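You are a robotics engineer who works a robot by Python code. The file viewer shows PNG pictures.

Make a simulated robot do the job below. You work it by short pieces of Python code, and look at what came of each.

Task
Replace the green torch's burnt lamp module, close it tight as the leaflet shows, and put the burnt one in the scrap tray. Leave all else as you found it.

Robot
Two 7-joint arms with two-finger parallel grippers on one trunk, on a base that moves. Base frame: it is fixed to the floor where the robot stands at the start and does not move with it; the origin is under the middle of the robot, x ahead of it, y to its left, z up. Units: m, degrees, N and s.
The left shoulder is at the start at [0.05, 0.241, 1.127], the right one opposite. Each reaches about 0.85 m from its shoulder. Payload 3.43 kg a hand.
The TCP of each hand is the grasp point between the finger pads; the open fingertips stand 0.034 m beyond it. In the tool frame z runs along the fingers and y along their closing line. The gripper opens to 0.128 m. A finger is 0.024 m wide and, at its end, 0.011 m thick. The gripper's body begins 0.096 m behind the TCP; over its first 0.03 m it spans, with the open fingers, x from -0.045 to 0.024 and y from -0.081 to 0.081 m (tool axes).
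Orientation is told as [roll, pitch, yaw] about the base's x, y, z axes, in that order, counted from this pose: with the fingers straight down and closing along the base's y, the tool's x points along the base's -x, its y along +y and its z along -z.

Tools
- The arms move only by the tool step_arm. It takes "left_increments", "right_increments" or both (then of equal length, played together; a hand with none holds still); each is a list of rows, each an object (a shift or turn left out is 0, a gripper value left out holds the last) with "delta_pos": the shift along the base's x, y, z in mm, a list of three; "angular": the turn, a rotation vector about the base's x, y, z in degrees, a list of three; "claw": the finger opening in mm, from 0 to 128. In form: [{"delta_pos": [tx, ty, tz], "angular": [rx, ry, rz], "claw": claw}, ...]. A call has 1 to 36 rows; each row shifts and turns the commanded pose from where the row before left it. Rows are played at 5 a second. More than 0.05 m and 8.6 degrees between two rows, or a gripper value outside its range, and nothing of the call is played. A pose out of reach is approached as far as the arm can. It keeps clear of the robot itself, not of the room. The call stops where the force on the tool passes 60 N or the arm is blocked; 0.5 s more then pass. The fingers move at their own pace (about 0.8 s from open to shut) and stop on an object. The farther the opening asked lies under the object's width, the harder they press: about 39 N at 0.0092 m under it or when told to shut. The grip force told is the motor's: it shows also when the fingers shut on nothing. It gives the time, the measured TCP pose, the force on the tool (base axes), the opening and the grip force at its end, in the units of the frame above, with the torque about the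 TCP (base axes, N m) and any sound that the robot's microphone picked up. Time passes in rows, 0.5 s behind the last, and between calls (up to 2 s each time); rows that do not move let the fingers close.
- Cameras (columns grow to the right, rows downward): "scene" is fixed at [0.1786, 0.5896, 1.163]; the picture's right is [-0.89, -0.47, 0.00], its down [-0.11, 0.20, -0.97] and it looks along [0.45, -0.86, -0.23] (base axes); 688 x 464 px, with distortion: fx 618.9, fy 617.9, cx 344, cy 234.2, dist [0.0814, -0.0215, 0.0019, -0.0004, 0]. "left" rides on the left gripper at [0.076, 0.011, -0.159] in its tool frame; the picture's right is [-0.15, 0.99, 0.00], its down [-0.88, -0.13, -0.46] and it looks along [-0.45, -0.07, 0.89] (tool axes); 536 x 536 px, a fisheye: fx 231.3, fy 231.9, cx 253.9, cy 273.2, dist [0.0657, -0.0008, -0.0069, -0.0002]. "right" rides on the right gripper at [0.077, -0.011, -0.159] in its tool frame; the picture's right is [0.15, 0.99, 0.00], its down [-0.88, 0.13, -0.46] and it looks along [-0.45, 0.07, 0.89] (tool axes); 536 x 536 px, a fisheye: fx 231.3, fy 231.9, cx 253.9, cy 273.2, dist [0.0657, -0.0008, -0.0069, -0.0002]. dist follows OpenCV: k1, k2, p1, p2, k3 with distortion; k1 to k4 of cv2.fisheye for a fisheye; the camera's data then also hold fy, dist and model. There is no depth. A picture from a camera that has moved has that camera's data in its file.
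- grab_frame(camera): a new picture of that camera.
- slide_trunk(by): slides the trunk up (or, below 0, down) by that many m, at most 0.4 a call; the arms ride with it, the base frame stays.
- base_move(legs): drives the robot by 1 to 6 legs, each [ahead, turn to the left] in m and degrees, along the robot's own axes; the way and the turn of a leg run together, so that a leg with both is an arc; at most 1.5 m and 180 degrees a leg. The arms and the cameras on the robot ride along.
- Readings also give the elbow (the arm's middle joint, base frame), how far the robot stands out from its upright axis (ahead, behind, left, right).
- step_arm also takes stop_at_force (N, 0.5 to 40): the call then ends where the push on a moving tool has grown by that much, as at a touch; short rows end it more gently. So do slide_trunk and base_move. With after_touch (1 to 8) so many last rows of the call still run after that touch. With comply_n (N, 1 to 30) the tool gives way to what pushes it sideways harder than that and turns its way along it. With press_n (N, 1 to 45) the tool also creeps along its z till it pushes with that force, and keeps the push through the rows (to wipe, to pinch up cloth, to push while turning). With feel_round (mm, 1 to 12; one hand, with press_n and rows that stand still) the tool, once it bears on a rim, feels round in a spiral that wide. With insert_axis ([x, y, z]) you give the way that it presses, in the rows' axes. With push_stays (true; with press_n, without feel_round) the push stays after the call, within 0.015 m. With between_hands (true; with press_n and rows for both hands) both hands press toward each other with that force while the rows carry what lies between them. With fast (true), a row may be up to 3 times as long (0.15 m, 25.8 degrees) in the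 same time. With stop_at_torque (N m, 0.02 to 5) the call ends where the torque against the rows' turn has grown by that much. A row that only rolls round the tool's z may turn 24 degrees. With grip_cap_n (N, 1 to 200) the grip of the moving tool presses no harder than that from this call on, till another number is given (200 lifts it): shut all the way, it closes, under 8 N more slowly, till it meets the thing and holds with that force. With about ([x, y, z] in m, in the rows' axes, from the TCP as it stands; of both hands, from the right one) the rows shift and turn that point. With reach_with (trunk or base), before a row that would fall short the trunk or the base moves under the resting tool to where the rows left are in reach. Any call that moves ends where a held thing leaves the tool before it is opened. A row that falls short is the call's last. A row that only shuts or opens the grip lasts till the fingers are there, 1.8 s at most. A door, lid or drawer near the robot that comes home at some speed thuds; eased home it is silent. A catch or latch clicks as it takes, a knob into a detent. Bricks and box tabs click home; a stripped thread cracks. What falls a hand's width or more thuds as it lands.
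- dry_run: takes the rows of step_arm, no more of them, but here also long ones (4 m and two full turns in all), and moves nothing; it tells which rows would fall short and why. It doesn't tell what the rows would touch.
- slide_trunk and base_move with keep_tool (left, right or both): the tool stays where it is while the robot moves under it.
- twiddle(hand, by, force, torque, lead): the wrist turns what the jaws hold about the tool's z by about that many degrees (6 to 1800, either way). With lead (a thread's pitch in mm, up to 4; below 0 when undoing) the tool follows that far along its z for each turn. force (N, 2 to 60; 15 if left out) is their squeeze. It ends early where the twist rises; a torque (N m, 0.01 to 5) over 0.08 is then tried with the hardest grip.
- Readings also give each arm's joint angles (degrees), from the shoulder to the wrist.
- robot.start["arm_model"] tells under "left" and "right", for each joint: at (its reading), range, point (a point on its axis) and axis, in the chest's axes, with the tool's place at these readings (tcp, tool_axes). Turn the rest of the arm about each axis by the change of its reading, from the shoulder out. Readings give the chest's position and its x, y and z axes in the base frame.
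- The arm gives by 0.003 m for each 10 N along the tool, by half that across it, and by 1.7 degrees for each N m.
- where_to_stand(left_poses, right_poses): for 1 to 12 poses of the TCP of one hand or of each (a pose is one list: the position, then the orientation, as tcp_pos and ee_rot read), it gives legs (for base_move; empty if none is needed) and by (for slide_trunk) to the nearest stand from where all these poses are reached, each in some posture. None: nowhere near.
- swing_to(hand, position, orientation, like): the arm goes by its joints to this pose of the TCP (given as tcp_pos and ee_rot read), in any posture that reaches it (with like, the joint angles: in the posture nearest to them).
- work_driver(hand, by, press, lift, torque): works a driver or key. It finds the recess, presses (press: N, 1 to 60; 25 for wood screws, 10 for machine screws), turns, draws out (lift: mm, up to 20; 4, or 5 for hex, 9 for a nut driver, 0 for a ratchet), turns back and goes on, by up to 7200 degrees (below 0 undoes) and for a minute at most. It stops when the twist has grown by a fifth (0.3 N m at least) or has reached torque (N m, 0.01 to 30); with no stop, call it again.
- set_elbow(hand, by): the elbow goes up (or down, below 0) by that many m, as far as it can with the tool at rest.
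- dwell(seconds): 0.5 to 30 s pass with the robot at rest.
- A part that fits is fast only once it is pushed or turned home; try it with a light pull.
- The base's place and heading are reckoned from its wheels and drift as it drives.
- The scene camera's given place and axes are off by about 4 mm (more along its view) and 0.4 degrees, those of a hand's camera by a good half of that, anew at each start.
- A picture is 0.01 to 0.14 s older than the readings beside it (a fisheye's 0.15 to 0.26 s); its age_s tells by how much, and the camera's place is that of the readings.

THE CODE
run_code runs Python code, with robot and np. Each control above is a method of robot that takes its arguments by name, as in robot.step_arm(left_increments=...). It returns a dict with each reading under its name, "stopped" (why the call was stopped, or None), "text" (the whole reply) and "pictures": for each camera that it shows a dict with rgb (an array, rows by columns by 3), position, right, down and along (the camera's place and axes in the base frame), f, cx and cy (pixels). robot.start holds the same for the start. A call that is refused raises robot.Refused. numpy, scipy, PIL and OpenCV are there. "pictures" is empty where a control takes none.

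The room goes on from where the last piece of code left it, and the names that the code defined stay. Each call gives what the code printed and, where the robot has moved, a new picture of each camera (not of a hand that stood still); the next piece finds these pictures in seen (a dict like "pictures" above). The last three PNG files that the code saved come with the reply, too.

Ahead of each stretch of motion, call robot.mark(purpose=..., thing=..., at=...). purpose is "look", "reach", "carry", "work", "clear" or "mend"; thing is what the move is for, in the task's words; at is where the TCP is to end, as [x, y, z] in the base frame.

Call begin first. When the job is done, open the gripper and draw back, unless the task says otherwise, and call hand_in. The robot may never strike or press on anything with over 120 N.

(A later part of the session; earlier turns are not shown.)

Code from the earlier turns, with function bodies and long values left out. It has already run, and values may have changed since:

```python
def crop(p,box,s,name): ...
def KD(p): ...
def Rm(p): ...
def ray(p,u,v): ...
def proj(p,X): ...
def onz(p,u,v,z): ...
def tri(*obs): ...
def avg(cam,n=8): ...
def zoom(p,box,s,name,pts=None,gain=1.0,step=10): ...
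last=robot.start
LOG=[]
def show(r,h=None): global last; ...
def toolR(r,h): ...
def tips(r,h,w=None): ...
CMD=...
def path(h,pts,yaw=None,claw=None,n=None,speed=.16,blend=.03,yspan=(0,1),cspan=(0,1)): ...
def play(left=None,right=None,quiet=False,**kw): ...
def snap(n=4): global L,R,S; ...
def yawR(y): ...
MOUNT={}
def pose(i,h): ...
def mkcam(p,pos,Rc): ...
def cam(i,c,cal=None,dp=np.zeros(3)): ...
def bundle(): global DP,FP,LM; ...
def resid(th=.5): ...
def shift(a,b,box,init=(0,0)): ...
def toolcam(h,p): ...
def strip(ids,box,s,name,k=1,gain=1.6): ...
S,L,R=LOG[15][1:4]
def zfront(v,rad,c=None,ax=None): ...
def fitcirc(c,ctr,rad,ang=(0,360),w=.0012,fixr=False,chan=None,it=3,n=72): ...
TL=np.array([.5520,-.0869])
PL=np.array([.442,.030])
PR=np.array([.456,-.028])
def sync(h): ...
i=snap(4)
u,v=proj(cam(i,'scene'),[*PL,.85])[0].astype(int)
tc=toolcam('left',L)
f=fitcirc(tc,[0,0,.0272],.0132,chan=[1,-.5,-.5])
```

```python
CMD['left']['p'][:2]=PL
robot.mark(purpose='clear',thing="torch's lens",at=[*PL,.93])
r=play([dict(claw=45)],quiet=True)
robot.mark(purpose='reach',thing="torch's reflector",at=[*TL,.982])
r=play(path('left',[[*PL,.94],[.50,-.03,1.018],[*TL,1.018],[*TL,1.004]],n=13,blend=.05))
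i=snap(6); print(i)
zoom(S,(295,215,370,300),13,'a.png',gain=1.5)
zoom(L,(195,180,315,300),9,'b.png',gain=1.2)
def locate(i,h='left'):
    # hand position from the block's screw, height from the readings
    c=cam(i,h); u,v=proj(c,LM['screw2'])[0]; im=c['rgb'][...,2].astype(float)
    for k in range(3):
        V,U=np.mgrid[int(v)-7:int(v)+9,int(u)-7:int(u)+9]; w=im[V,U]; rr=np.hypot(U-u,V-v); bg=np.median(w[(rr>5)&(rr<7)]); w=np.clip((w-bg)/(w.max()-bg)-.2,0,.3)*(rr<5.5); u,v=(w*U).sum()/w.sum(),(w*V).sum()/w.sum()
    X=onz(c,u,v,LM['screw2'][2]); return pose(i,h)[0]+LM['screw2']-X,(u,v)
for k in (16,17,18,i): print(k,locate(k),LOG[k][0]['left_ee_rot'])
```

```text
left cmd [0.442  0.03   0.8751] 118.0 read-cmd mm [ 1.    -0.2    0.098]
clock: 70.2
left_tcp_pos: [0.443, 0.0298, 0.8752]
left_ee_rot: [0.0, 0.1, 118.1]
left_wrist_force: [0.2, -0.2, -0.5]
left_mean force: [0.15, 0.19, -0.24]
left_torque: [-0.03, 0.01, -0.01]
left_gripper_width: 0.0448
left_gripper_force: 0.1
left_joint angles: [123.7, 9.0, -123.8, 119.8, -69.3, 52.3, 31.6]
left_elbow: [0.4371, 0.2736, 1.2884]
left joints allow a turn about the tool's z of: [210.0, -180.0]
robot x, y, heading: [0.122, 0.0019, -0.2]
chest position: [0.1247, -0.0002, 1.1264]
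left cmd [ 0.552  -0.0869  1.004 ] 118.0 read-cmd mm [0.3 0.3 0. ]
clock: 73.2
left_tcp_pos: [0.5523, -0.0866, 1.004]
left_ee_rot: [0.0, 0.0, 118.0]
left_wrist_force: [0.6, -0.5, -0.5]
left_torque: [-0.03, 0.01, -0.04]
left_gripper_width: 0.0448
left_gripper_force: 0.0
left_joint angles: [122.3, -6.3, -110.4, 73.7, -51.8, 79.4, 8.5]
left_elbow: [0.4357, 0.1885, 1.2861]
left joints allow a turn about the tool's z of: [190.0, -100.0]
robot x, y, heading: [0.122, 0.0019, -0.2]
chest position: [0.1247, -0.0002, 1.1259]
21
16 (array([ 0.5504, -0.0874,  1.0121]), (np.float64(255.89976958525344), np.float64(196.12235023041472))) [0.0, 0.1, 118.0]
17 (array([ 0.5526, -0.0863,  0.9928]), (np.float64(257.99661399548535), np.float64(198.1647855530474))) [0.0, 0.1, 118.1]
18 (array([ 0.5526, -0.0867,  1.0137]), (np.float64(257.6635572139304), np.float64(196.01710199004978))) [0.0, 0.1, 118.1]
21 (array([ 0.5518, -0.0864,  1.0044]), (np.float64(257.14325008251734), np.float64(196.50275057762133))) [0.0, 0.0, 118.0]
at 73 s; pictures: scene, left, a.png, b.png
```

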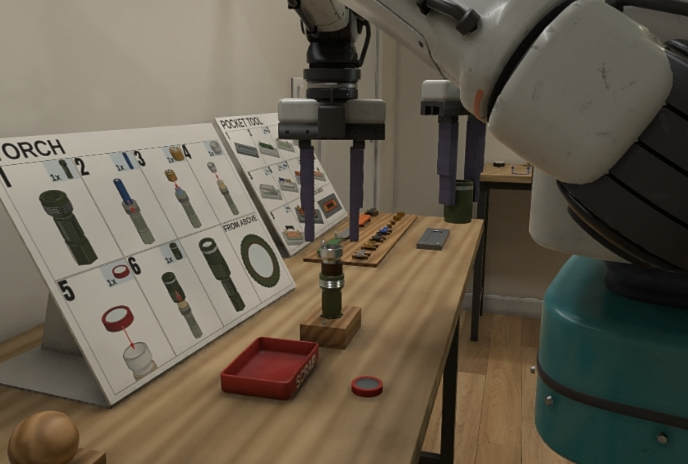

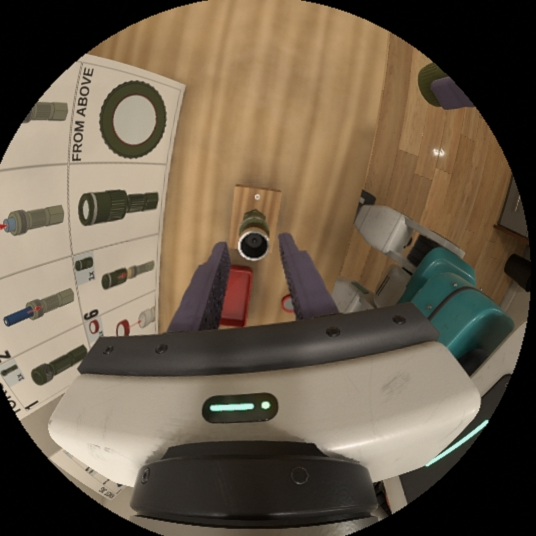

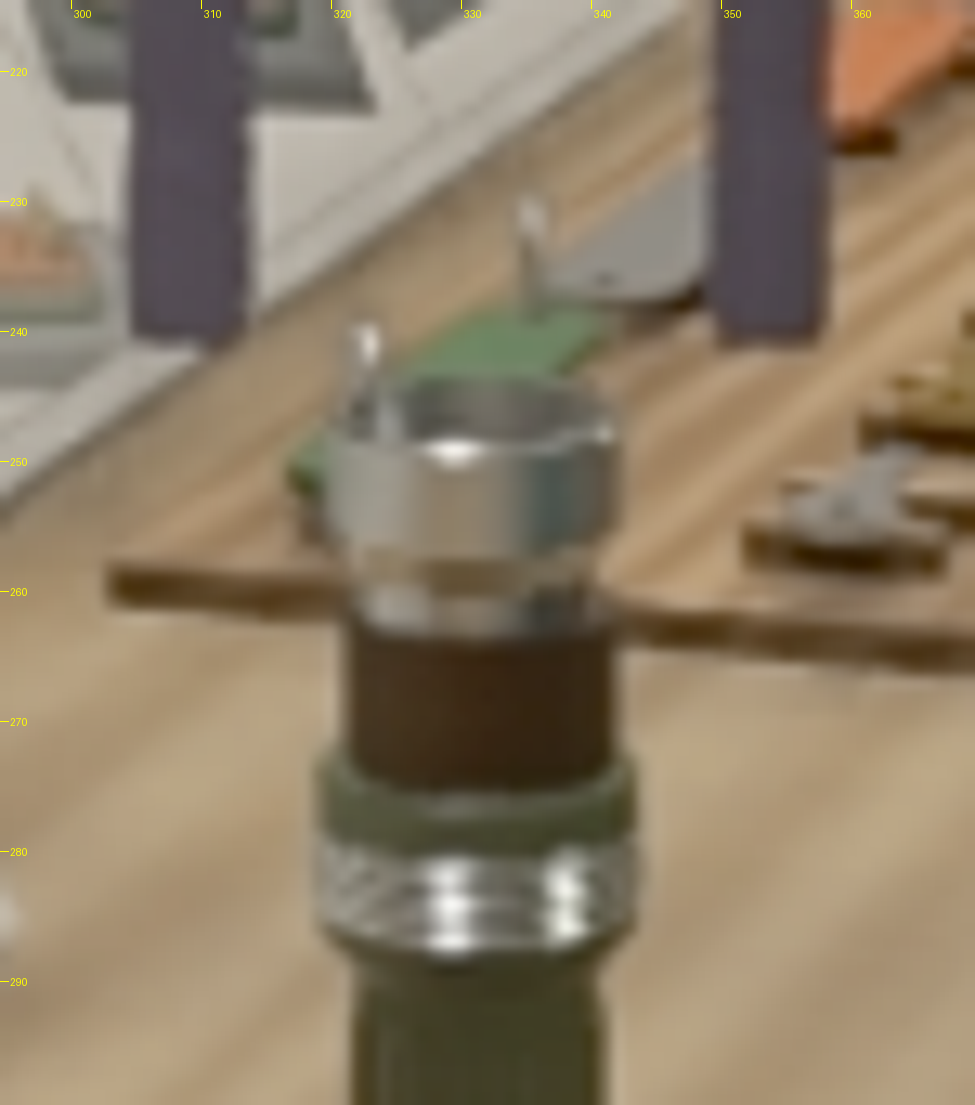

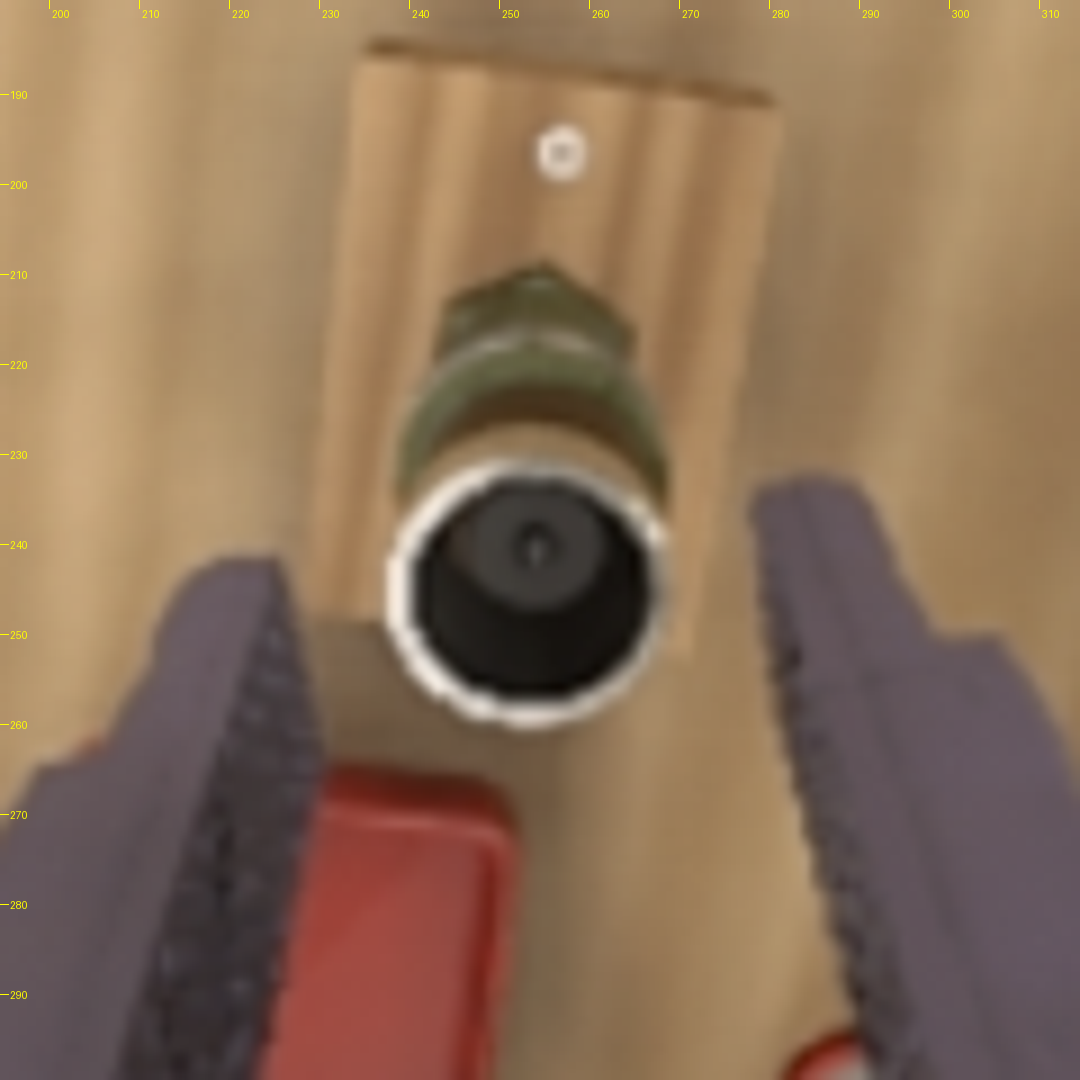

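```python
tc=toolcam('left',L); f=fitcirc(tc,[0,0,1.0042-.9615],.0125,chan=[1,1,1]); print(f[0]*1000,f[1:3])
d=yawR(118)@f[0]; TR=TL+np.clip(d[:2],-.001,.001); print(TR)
r=play(path('left',[[*TR,.982]],claw=38,n=4)+[dict(claw=15)])
i=snap(4); print(i,locate(i))
tc=toolcam('left',L); f=fitcirc(tc,[0,0,.0205],.0125,chan=[1,1,1]); print(f[0]*1000,f[1:3])
if abs(r['left_gripper_width']-.029)<.002:
    robot.mark(purpose='carry',thing="torch's reflector",at=[*PR,.880])
    r=play(path('left',[[*TR,1.0]],n=5))
    i=snap(4); print(i,locate(i))
    tc=toolcam('left',L); f=fitcirc(tc,[0,0,.0205],.0125,chan=[1,1,1]); print(f[0]*1000,f[1:3])
strip([i-1,i],(300,220,362,300),12,'a.png')
strip([i-1,i],(215,185,295,285),9,'b.png',k=2,gain=1.2)
```

```text
[ 0.333   0.0615 42.7   ] (np.float64(0.012569825887509578), 0.14392341555995714)
[ 0.5521 -0.0872]
left cmd [ 0.5521 -0.0872  0.982 ] 118.0 read-cmd mm [-1.002   0.3228 -0.2   ]
clock: 75.2
left_tcp_pos: [0.5511, -0.0869, 0.9818]
left_ee_rot: [0.0, 0.0, 118.1]
left_wrist_force: [0.1, -0.4, -0.5]
left_torque: [0.02, 0.0, -0.01]
left_gripper_width: 0.0291
left_gripper_force: 10.7
left_joint angles: [120.5, -6.5, -111.6, 75.1, -53.2, 76.9, 9.5]
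left_elbow: [0.4405, 0.1886, 1.2765]
left joints allow a turn about the tool's z of: [190.0, -100.0]
robot x, y, heading: [0.122, 0.0019, -0.2]
chest position: [0.1247, -0.0002, 1.1259]
22 (array([ 0.5517, -0.086 ,  0.9816]), (np.float64(257.5617219917013), np.float64(199.05860995850625)))
[ 0.4153  0.2661 20.5   ] (np.float64(0.012741818047082647), 0.13636461486973453)
left cmd [ 0.5521 -0.0872  1.    ] 118.0 read-cmd mm [0.498  1.1228 0.1   ]
clock: 76.5
left_tcp_pos: [0.5526, -0.0861, 1.0001]
left_ee_rot: [0.0, 0.0, 118.0]
left_wrist_force: [-0.1, -1.2, -0.1]
left_torque: [0.0, 0.0, -0.01]
left_gripper_width: 0.0291
left_gripper_force: 11.1
left_joint angles: [121.8, -6.3, -110.3, 73.9, -52.4, 79.1, 8.8]
left_elbow: [0.4385, 0.1903, 1.2842]
left joints allow a turn about the tool's z of: [190.0, -100.0]
robot x, y, heading: [0.122, 0.0019, -0.2]
chest position: [0.1247, -0.0002, 1.1259]
23 (array([ 0.5518, -0.0872,  0.9998]), (np.float64(257.10539165818915), np.float64(197.63275686673447)))
[ 0.3909  0.1309 20.5   ] (np.float64(0.012767516282282539), 0.23276944901654295)
at 77 s; pictures: scene, left, a.png, b.png
```

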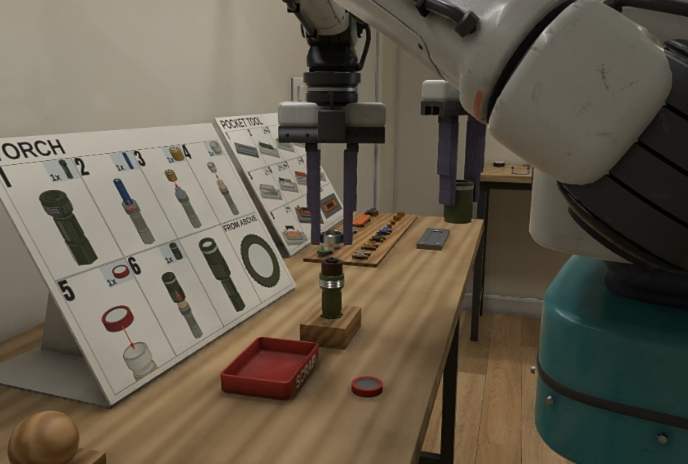

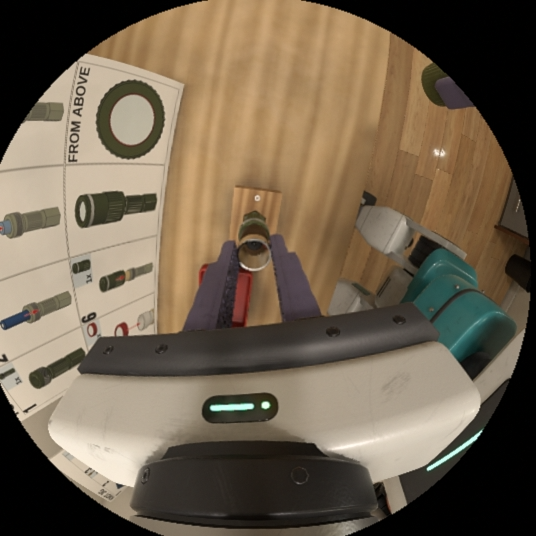

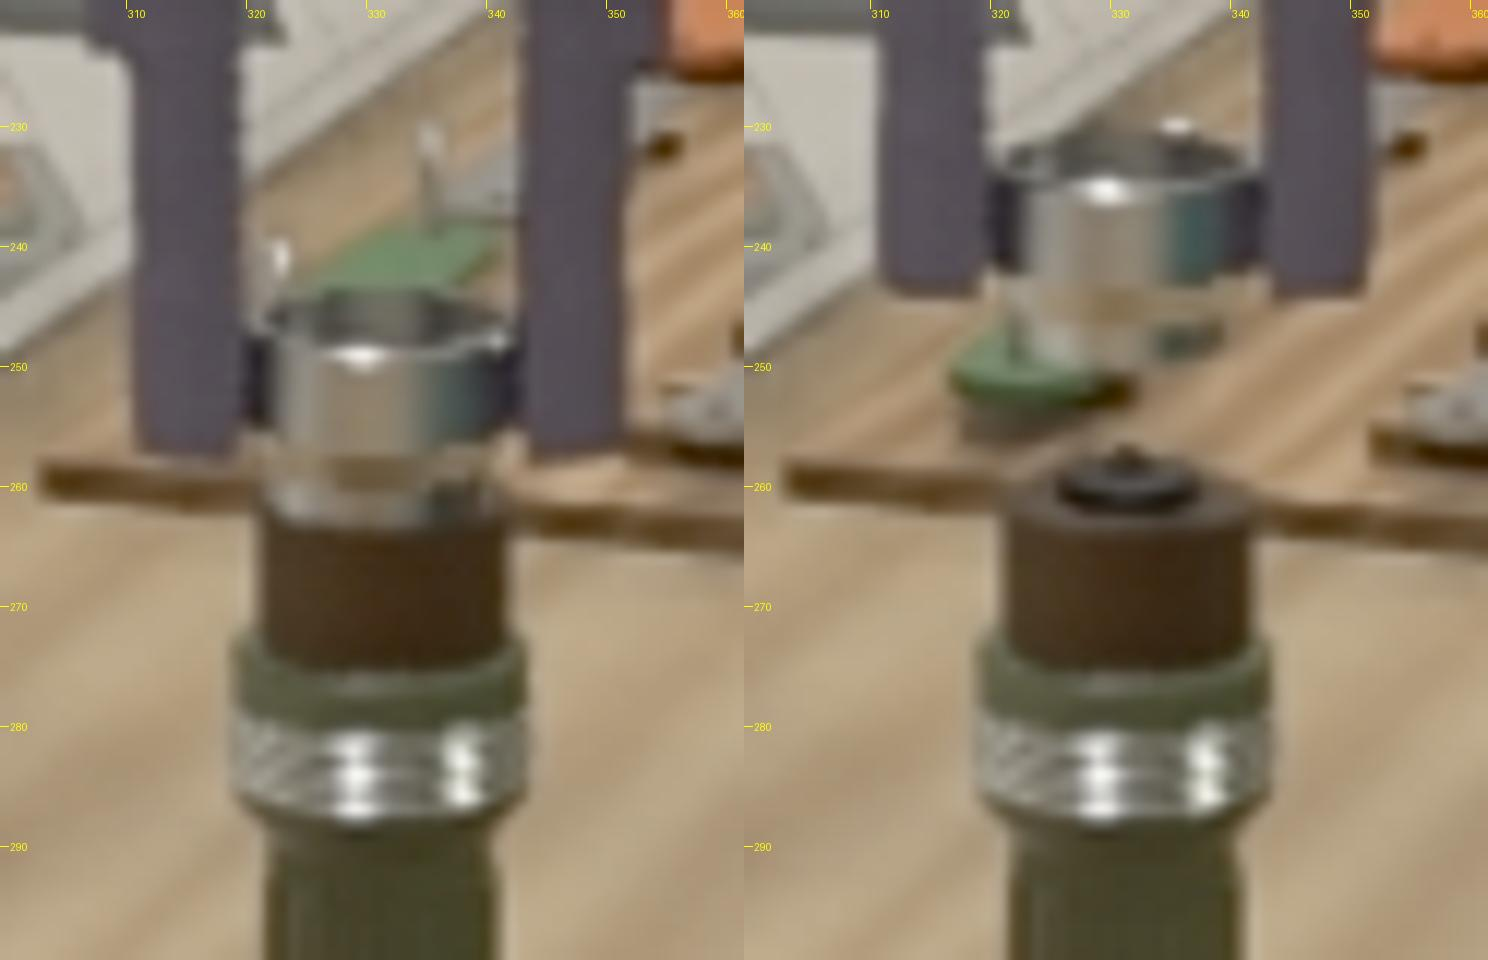

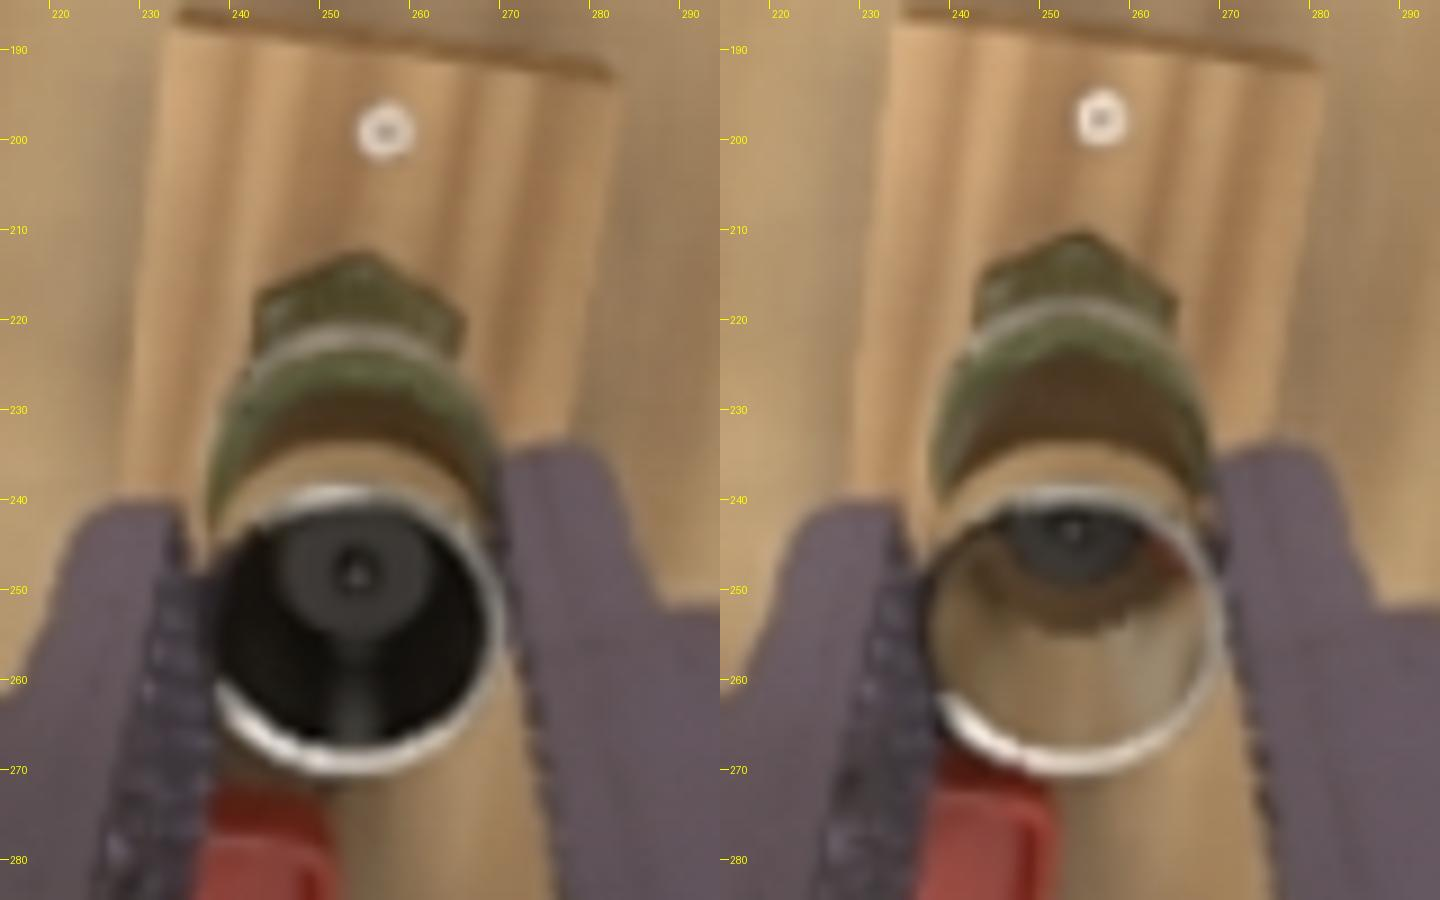

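```python
r=play(path('left',[[.49,-.049,.998],[*PR,.94],[*PR,.885]],n=10,blend=.05))
r=play([dict(delta_pos=[0,0,-1.5])]*7,stop_at_force=2.5)
sync('left'); CMD['left']['p'][:2]=PR; i=snap(4); print(i)
u,v=proj(cam(i,'scene'),[*PR,.85])[0].astype(int); zoom(S,(u-45,v-45,u+45,v+35),12,'c.png',gain=1.4)
if r['stopped'] and abs(CMD['left']['p'][2]-.880)<.002:
    robot.mark(purpose='clear',thing="torch's reflector",at=[*PR,.94])
    r=play([dict(claw=42)])
    robot.mark(purpose='reach',thing="burnt lamp module",at=[*TR,.9625])
    r=play(path('left',[[*PR,.945],[.50,-.055,1.0],[*TR,1.0],[*TR,.986]],n=11,blend=.05))
    i=snap(6); print(i,locate(i))
    zoom(S,(295,225,370,300),13,'a.png',gain=1.5)
    zoom(L,(205,185,305,285),10,'b.png',gain=1.5)
```

```text
left cmd [ 0.456 -0.028  0.885] 118.0 read-cmd mm [-1.4  0.4 -1.1]
clock: 79.0
left_tcp_pos: [0.4546, -0.0276, 0.8839]
left_ee_rot: [0.0, -0.1, 118.1]
left_wrist_force: [-1.0, -1.5, 0.0]
left_torque: [0.04, 0.0, 0.02]
left_gripper_width: 0.0291
left_gripper_force: 10.1
left_joint angles: [122.4, 0.1, -120.0, 108.5, -62.9, 55.5, 29.2]
left_elbow: [0.441, 0.2251, 1.285]
left joints allow a turn about the tool's z of: [210.0, -120.0]
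robot x, y, heading: [0.122, 0.0019, -0.2]
chest position: [0.1247, -0.0002, 1.126]
left cmd [ 0.456  -0.028   0.8745] 118.0 read-cmd mm [-1.2  0.3  5.4]
clock: 80.5
left_tcp_pos: [0.4548, -0.0277, 0.8799]
left_ee_rot: [0.0, -0.1, 118.1]
left_wrist_force: [0.1, 0.3, 1.5]
left_torque: [0.01, 0.03, -0.01]
left_gripper_width: 0.0291
left_gripper_force: 10.5
left_joint angles: [122.0, 0.0, -120.4, 108.6, -63.4, 55.0, 29.4]
left_elbow: [0.4477, 0.2226, 1.2834]
left joints allow a turn about the tool's z of: [210.0, -120.0]
robot x, y, heading: [0.122, 0.0019, -0.2]
chest position: [0.1247, -0.0002, 1.126]
stopped in row 5 (left hand): the force on the tool changed by as much as was asked; the commanded pose now lies on the row's line, as far along as the tool got
STOPPED stopped in row 5 (left hand): the force on the tool changed by as much as was asked; the commanded pose now lies on the row's line, as far along as the tool got
sync [ 0.4556 -0.0272  0.8797]
24
left cmd [ 0.456  -0.028   0.8797] 118.0 read-cmd mm [-1.2     0.3     0.2141]
clock: 81.2
left_tcp_pos: [0.4548, -0.0277, 0.8799]
left_ee_rot: [0.0, -0.1, 118.1]
left_wrist_force: [-0.4, 0.3, 0.1]
left_mean force: [-0.1, -0.06, 0.18]
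left_torque: [0.0, 0.0, -0.04]
left_gripper_width: 0.0423
left_gripper_force: 0.1
left_joint angles: [122.0, 0.0, -120.4, 108.6, -63.4, 55.0, 29.4]
left_elbow: [0.4477, 0.2226, 1.2834]
left joints allow a turn about the tool's z of: [210.0, -120.0]
robot x, y, heading: [0.122, 0.0019, -0.2]
chest position: [0.1247, -0.0002, 1.126]
left cmd [ 0.5521 -0.0872  0.986 ] 118.0 read-cmd mm [1.398  0.0228 0.6   ]
clock: 83.8
left_tcp_pos: [0.5535, -0.0872, 0.9866]
left_ee_rot: [-0.1, -0.3, 118.1]
left_wrist_force: [-0.1, -0.1, -0.7]
left_torque: [0.02, -0.03, 0.01]
left_gripper_width: 0.0423
left_gripper_force: 0.1
left_joint angles: [120.3, -6.5, -110.9, 74.3, -53.6, 78.0, 9.2]
left_elbow: [0.4449, 0.1854, 1.2755]
left joints allow a turn about the tool's z of: [190.0, -100.0]
robot x, y, heading: [0.122, 0.0019, -0.2]
chest position: [0.1248, -0.0002, 1.126]
25 (array([ 0.553 , -0.0857,  0.9861]), (np.float64(258.5759033173018), np.float64(198.1701812800592)))
at 84 s; pictures: scene, left, c.png, a.png, b.png
```

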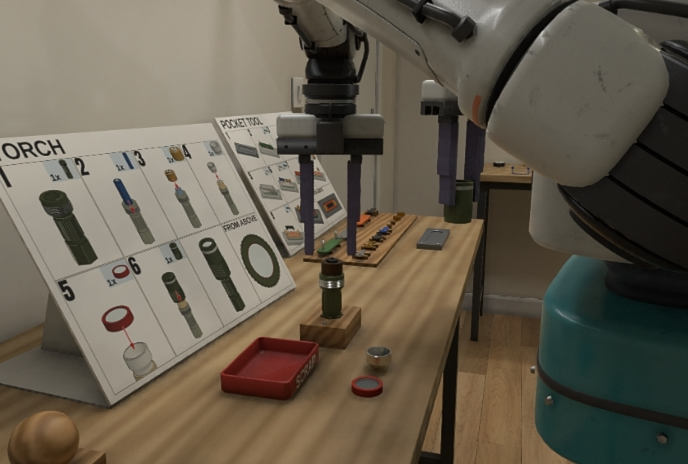

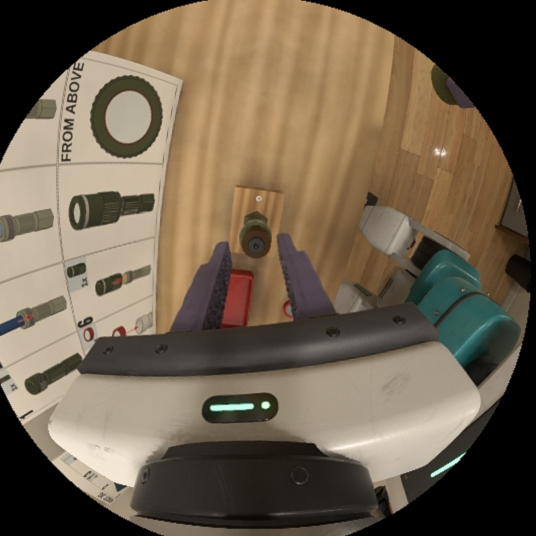

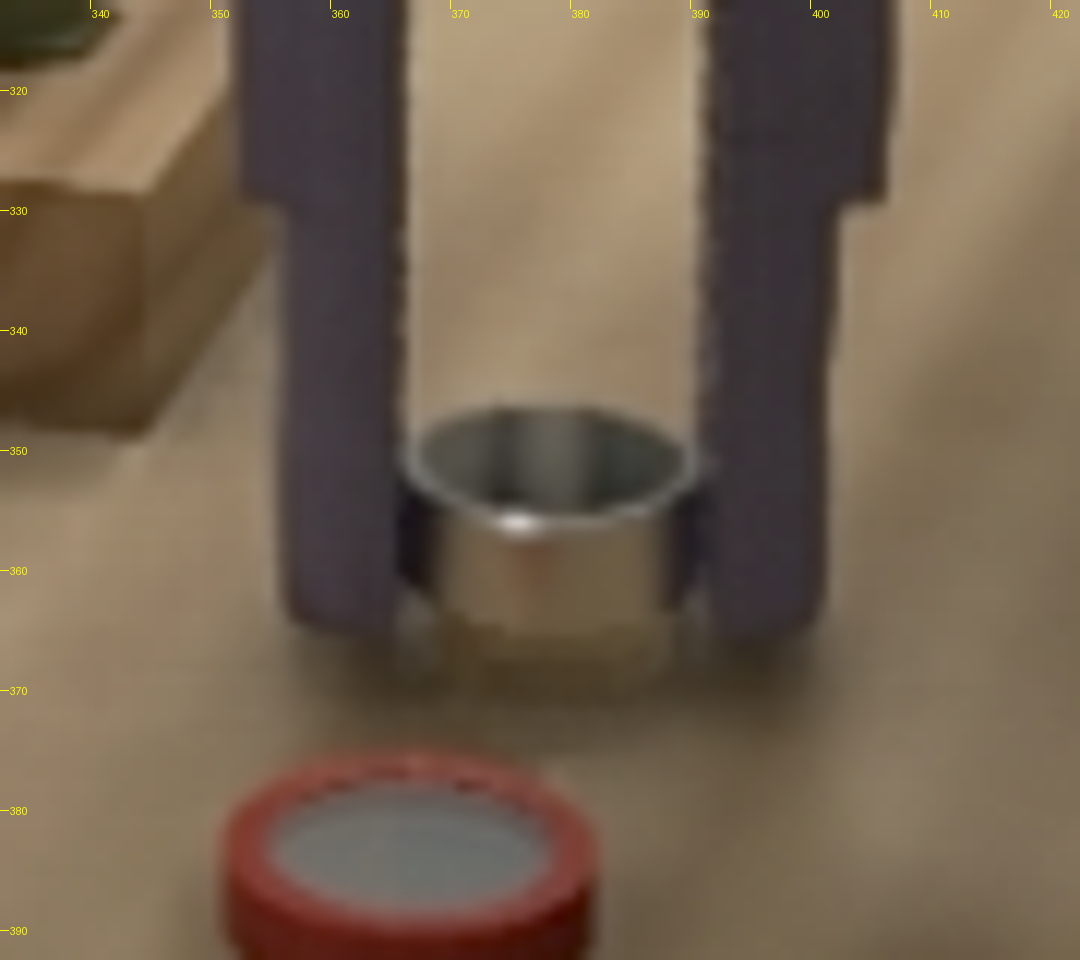

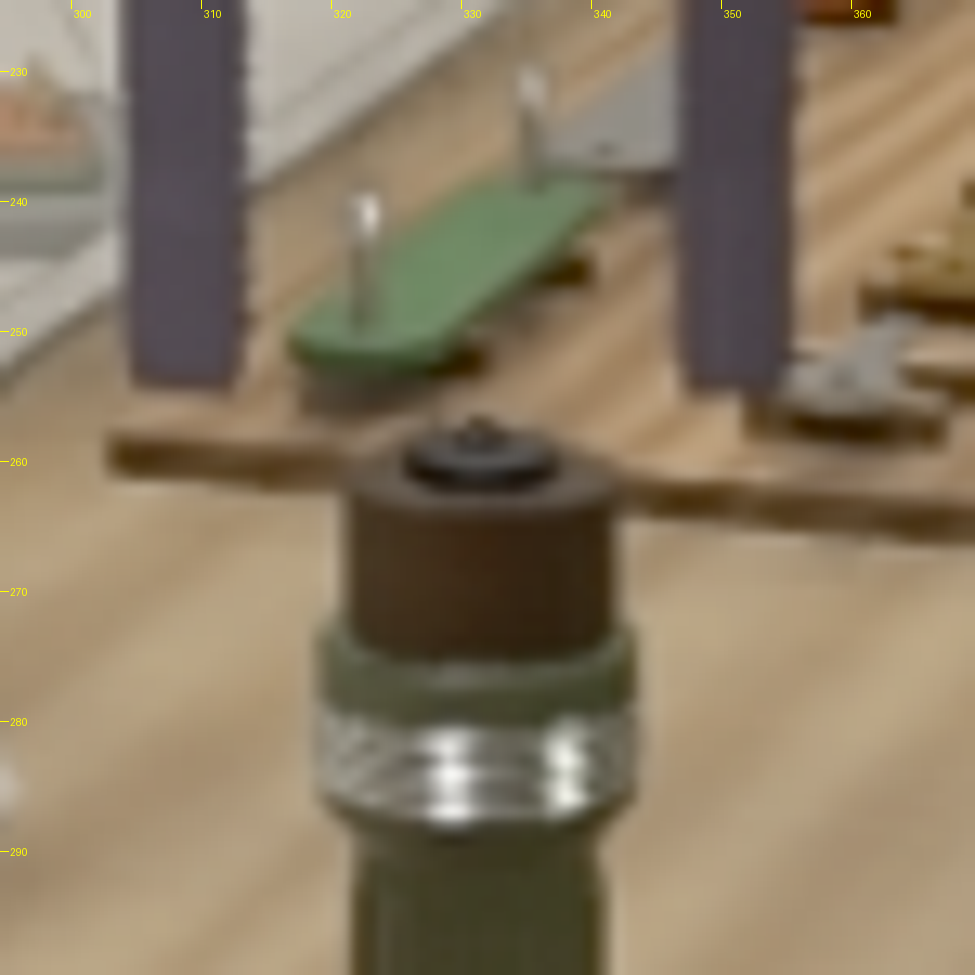

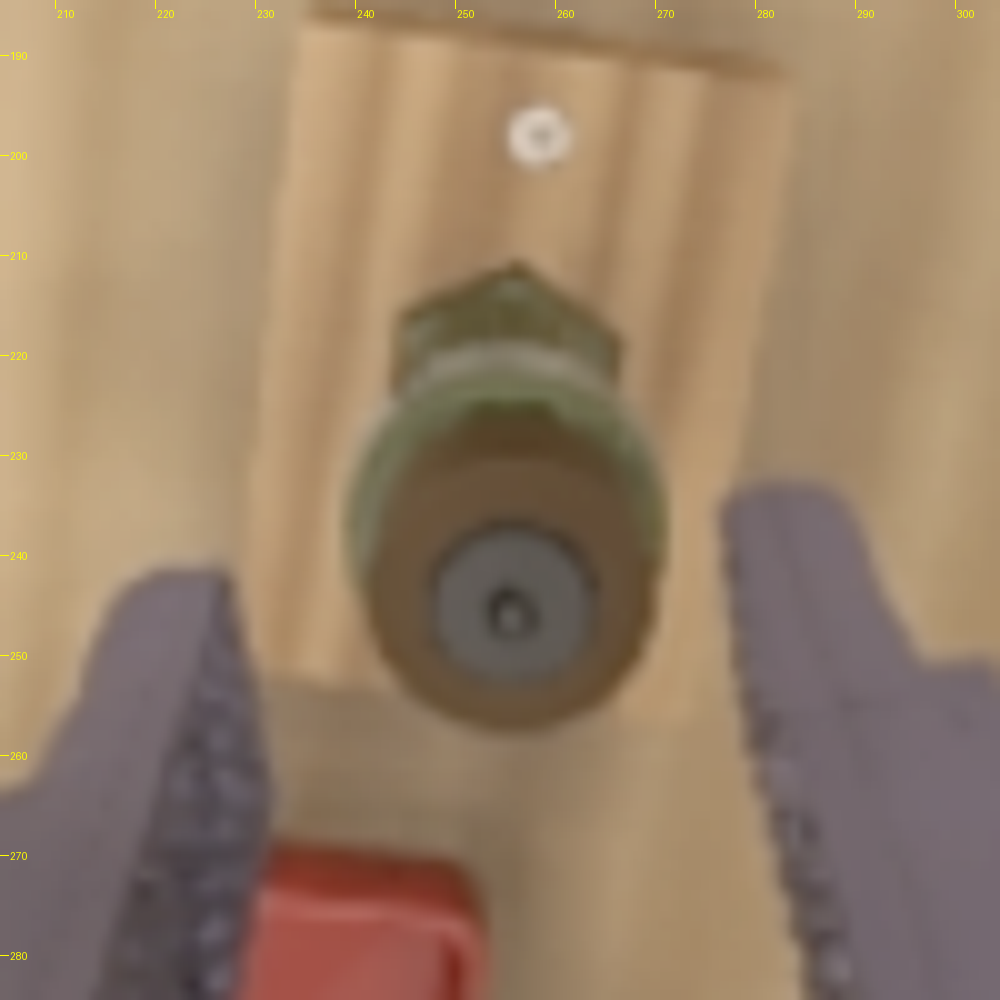

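```python
tc=toolcam('left',L); g=onz(tc,255.5,244,.9861-.9415); f=fitcirc(tc,g,.0135,ang=(95,265),chan=[1,1,1]); print(g*1000,f[0]*1000,f[1:3])
f=fitcirc(tc,g,.0135,ang=(95,265),chan=[1,1,1],fixr=True); print(f[0]*1000,f[1:3])
d=yawR(118)@f[0]; TM=TR+np.clip(d[:2],-.002,.002); print(TM)
r=play(path('left',[[*TM,.9625]],claw=37,n=4)+[dict(claw=14)])
i=snap(4); print(i,locate(i))
tc=toolcam('left',L); f=fitcirc(tc,[0,0,.021],.0135,ang=(115,245),chan=[1,1,1],fixr=True); print(f[0]*1000,f[1:3])
PT=np.array([.545,.053])
if abs(r['left_gripper_width']-.027)<.002:
    robot.mark(purpose='carry',thing="burnt lamp module",at=[*PT,.879])
    r=play(path('left',[[*TM,.988]],n=6))
    i=snap(4); print(i,locate(i))
strip([i-1,i],(300,225,362,305),12,'a.png')
strip([i-1,i],(215,185,295,285),9,'b.png',k=2,gain=1.4)
```

```text
[ 0.7876  1.9862 44.6   ] [ 0.2778  2.1468 44.6   ] (np.float64(0.013707653368792047), 0.11555650803954562)
[ 0.0251  2.1785 44.6   ] (np.float64(0.013500093207386198), 0.13031568900925525)
[ 0.5502 -0.0883]
left cmd [ 0.5502 -0.0883  0.9625] 118.0 read-cmd mm [-0.7903  1.8677  0.6   ]
clock: 86.1
left_tcp_pos: [0.5494, -0.0864, 0.9631]
left_ee_rot: [-0.2, -0.3, 118.0]
left_wrist_force: [-0.1, -0.4, -0.3]
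left_torque: [0.0, 0.01, 0.01]
left_gripper_width: 0.0273
left_gripper_force: 10.4
left_joint angles: [119.5, -7.0, -113.2, 76.3, -53.8, 74.5, 10.1]
left_elbow: [0.4432, 0.1842, 1.2697]
left joints allow a turn about the tool's z of: [190.0, -90.0]
robot x, y, heading: [0.122, 0.0019, -0.2]
chest position: [0.1256, 0.0009, 1.1255]
26 (array([ 0.5504, -0.0868,  0.9633]), (np.float64(256.43678160919535), np.float64(201.75202562653095)))
[-0.0448  0.1117 21.    ] (np.float64(0.013500026671318964), 0.12355735131158303)
left cmd [ 0.5502 -0.0883  0.988 ] 118.0 read-cmd mm [ 0.2097 -0.0323  2.7   ]
clock: 87.6
left_tcp_pos: [0.5504, -0.0883, 0.9907]
left_ee_rot: [-0.2, -0.3, 118.0]
left_wrist_force: [0.1, -0.1, -0.2]
left_torque: [0.02, 0.01, 0.04]
left_gripper_width: 0.0273
left_gripper_force: 11.1
left_joint angles: [121.4, -6.8, -111.3, 74.6, -52.5, 77.7, 9.2]
left_elbow: [0.4443, 0.1851, 1.2783]
left joints allow a turn about the tool's z of: [190.0, -100.0]
robot x, y, heading: [0.122, 0.0019, -0.2]
chest position: [0.1256, 0.0009, 1.1255]
27 (array([ 0.5504, -0.0881,  0.99  ]), (np.float64(255.98651663594916), np.float64(198.8681734406829)))
at 88 s; pictures: scene, left, a.png, b.png
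```

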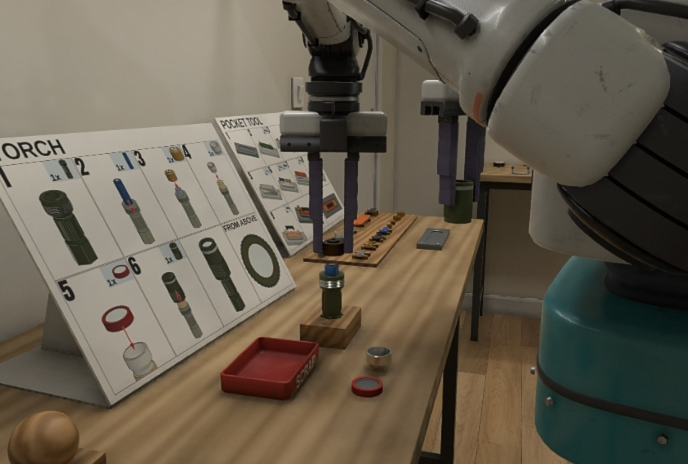

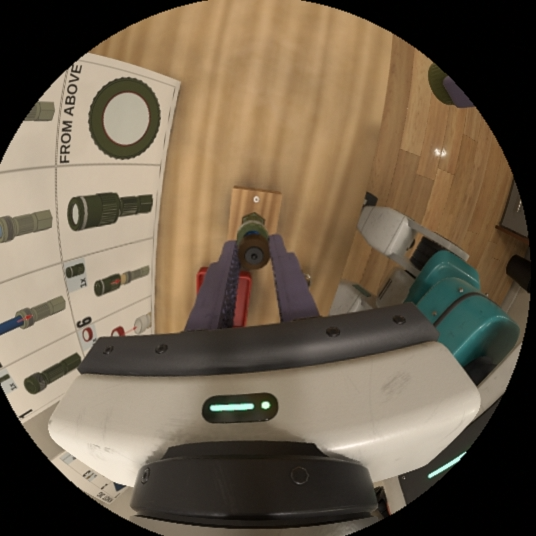

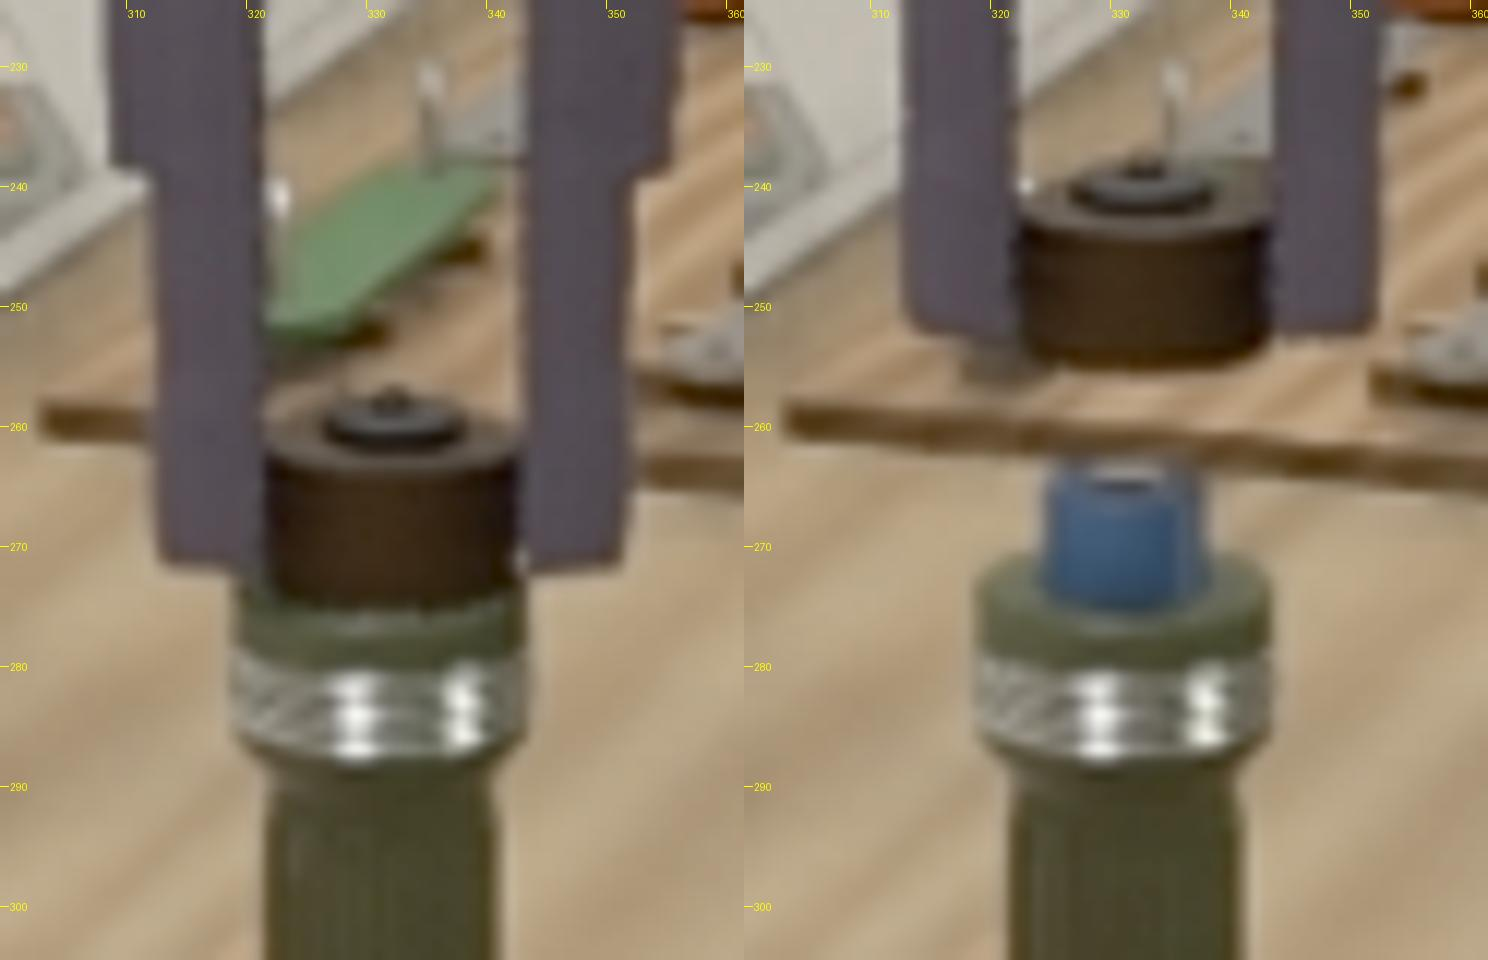

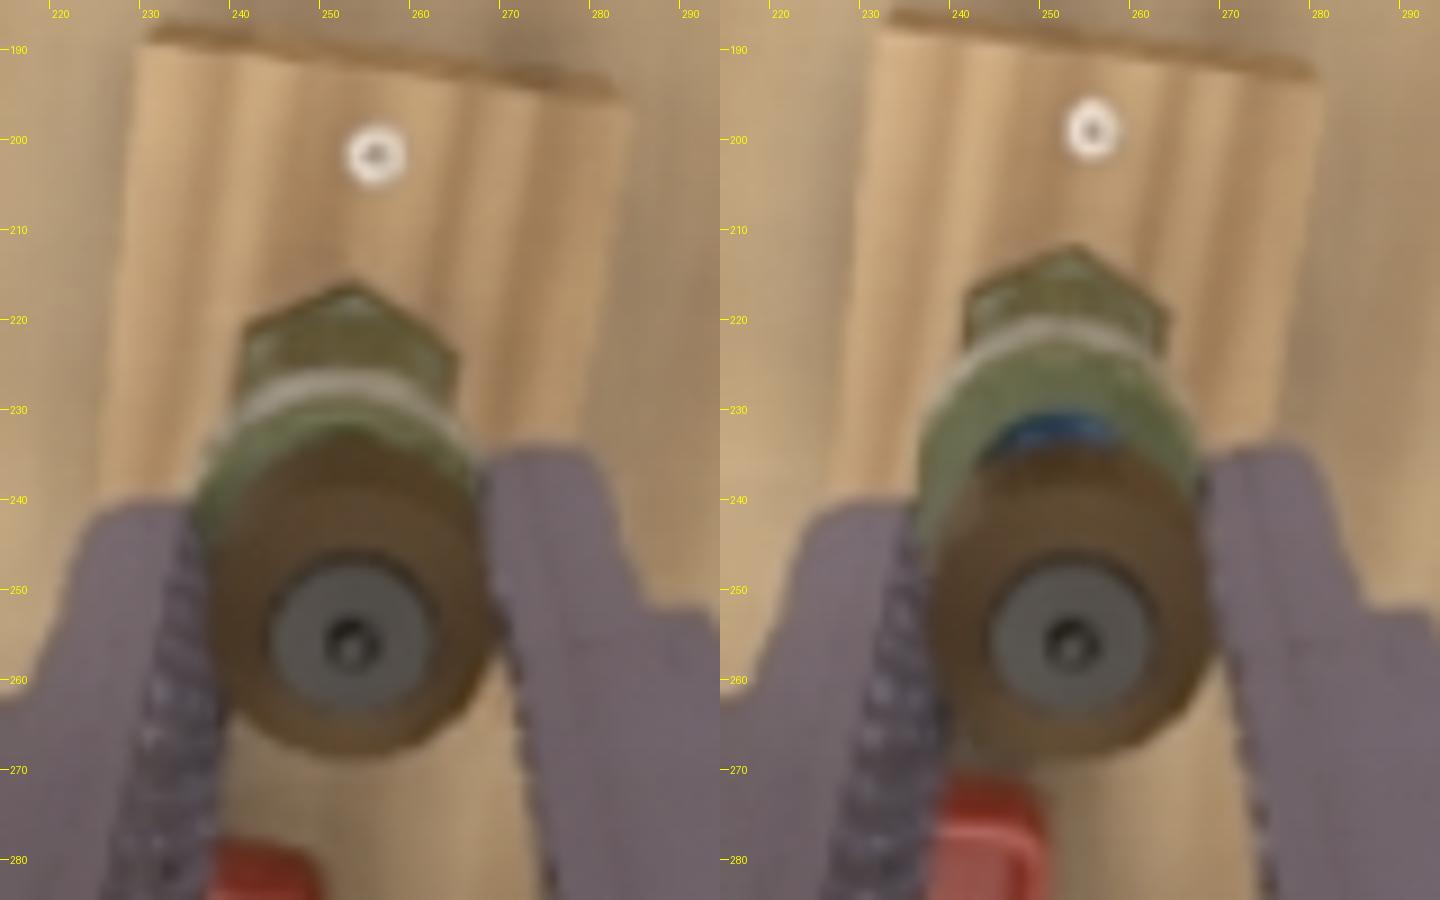

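```python
zoom(LOG[20][2],(70,160,195,310),7,'a.png',gain=1.2)
zoom(LOG[1][2],(320,85,500,235),7,'b.png',gain=1.2)
zoom(LOG[0][2],(340,140,500,280),7,'c.png',gain=1.2)
c=cam(20,'left'); C=[onz(c,*uv,.86) for uv in[(83,174),(173,174),(171,298),(98,291)]]; print(np.array(C),np.mean(C,0))
print(tri((cam(0,'left'),439,189.5),(cam(1,'left'),440.5,136.7)),onz(cam(0,'left'),439,189.5,.858),onz(cam(1,'left'),440.5,136.7,.858))
```

```text
[[ 0.6041  0.0042  0.86  ]
 [ 0.5229 -0.0144  0.86  ]
 [ 0.5023  0.0946  0.86  ]
 [ 0.5809  0.1168  0.86  ]] [0.5525 0.0503 0.86  ]
(array([0.4394, 0.5555, 0.8493]), [0.0005747181028371447, 0.000574718102837083]) [0.4379 0.5485 0.858 ] [0.4401 0.5469 0.858 ]
at 88 s; pictures: a.png, b.png, c.png
```

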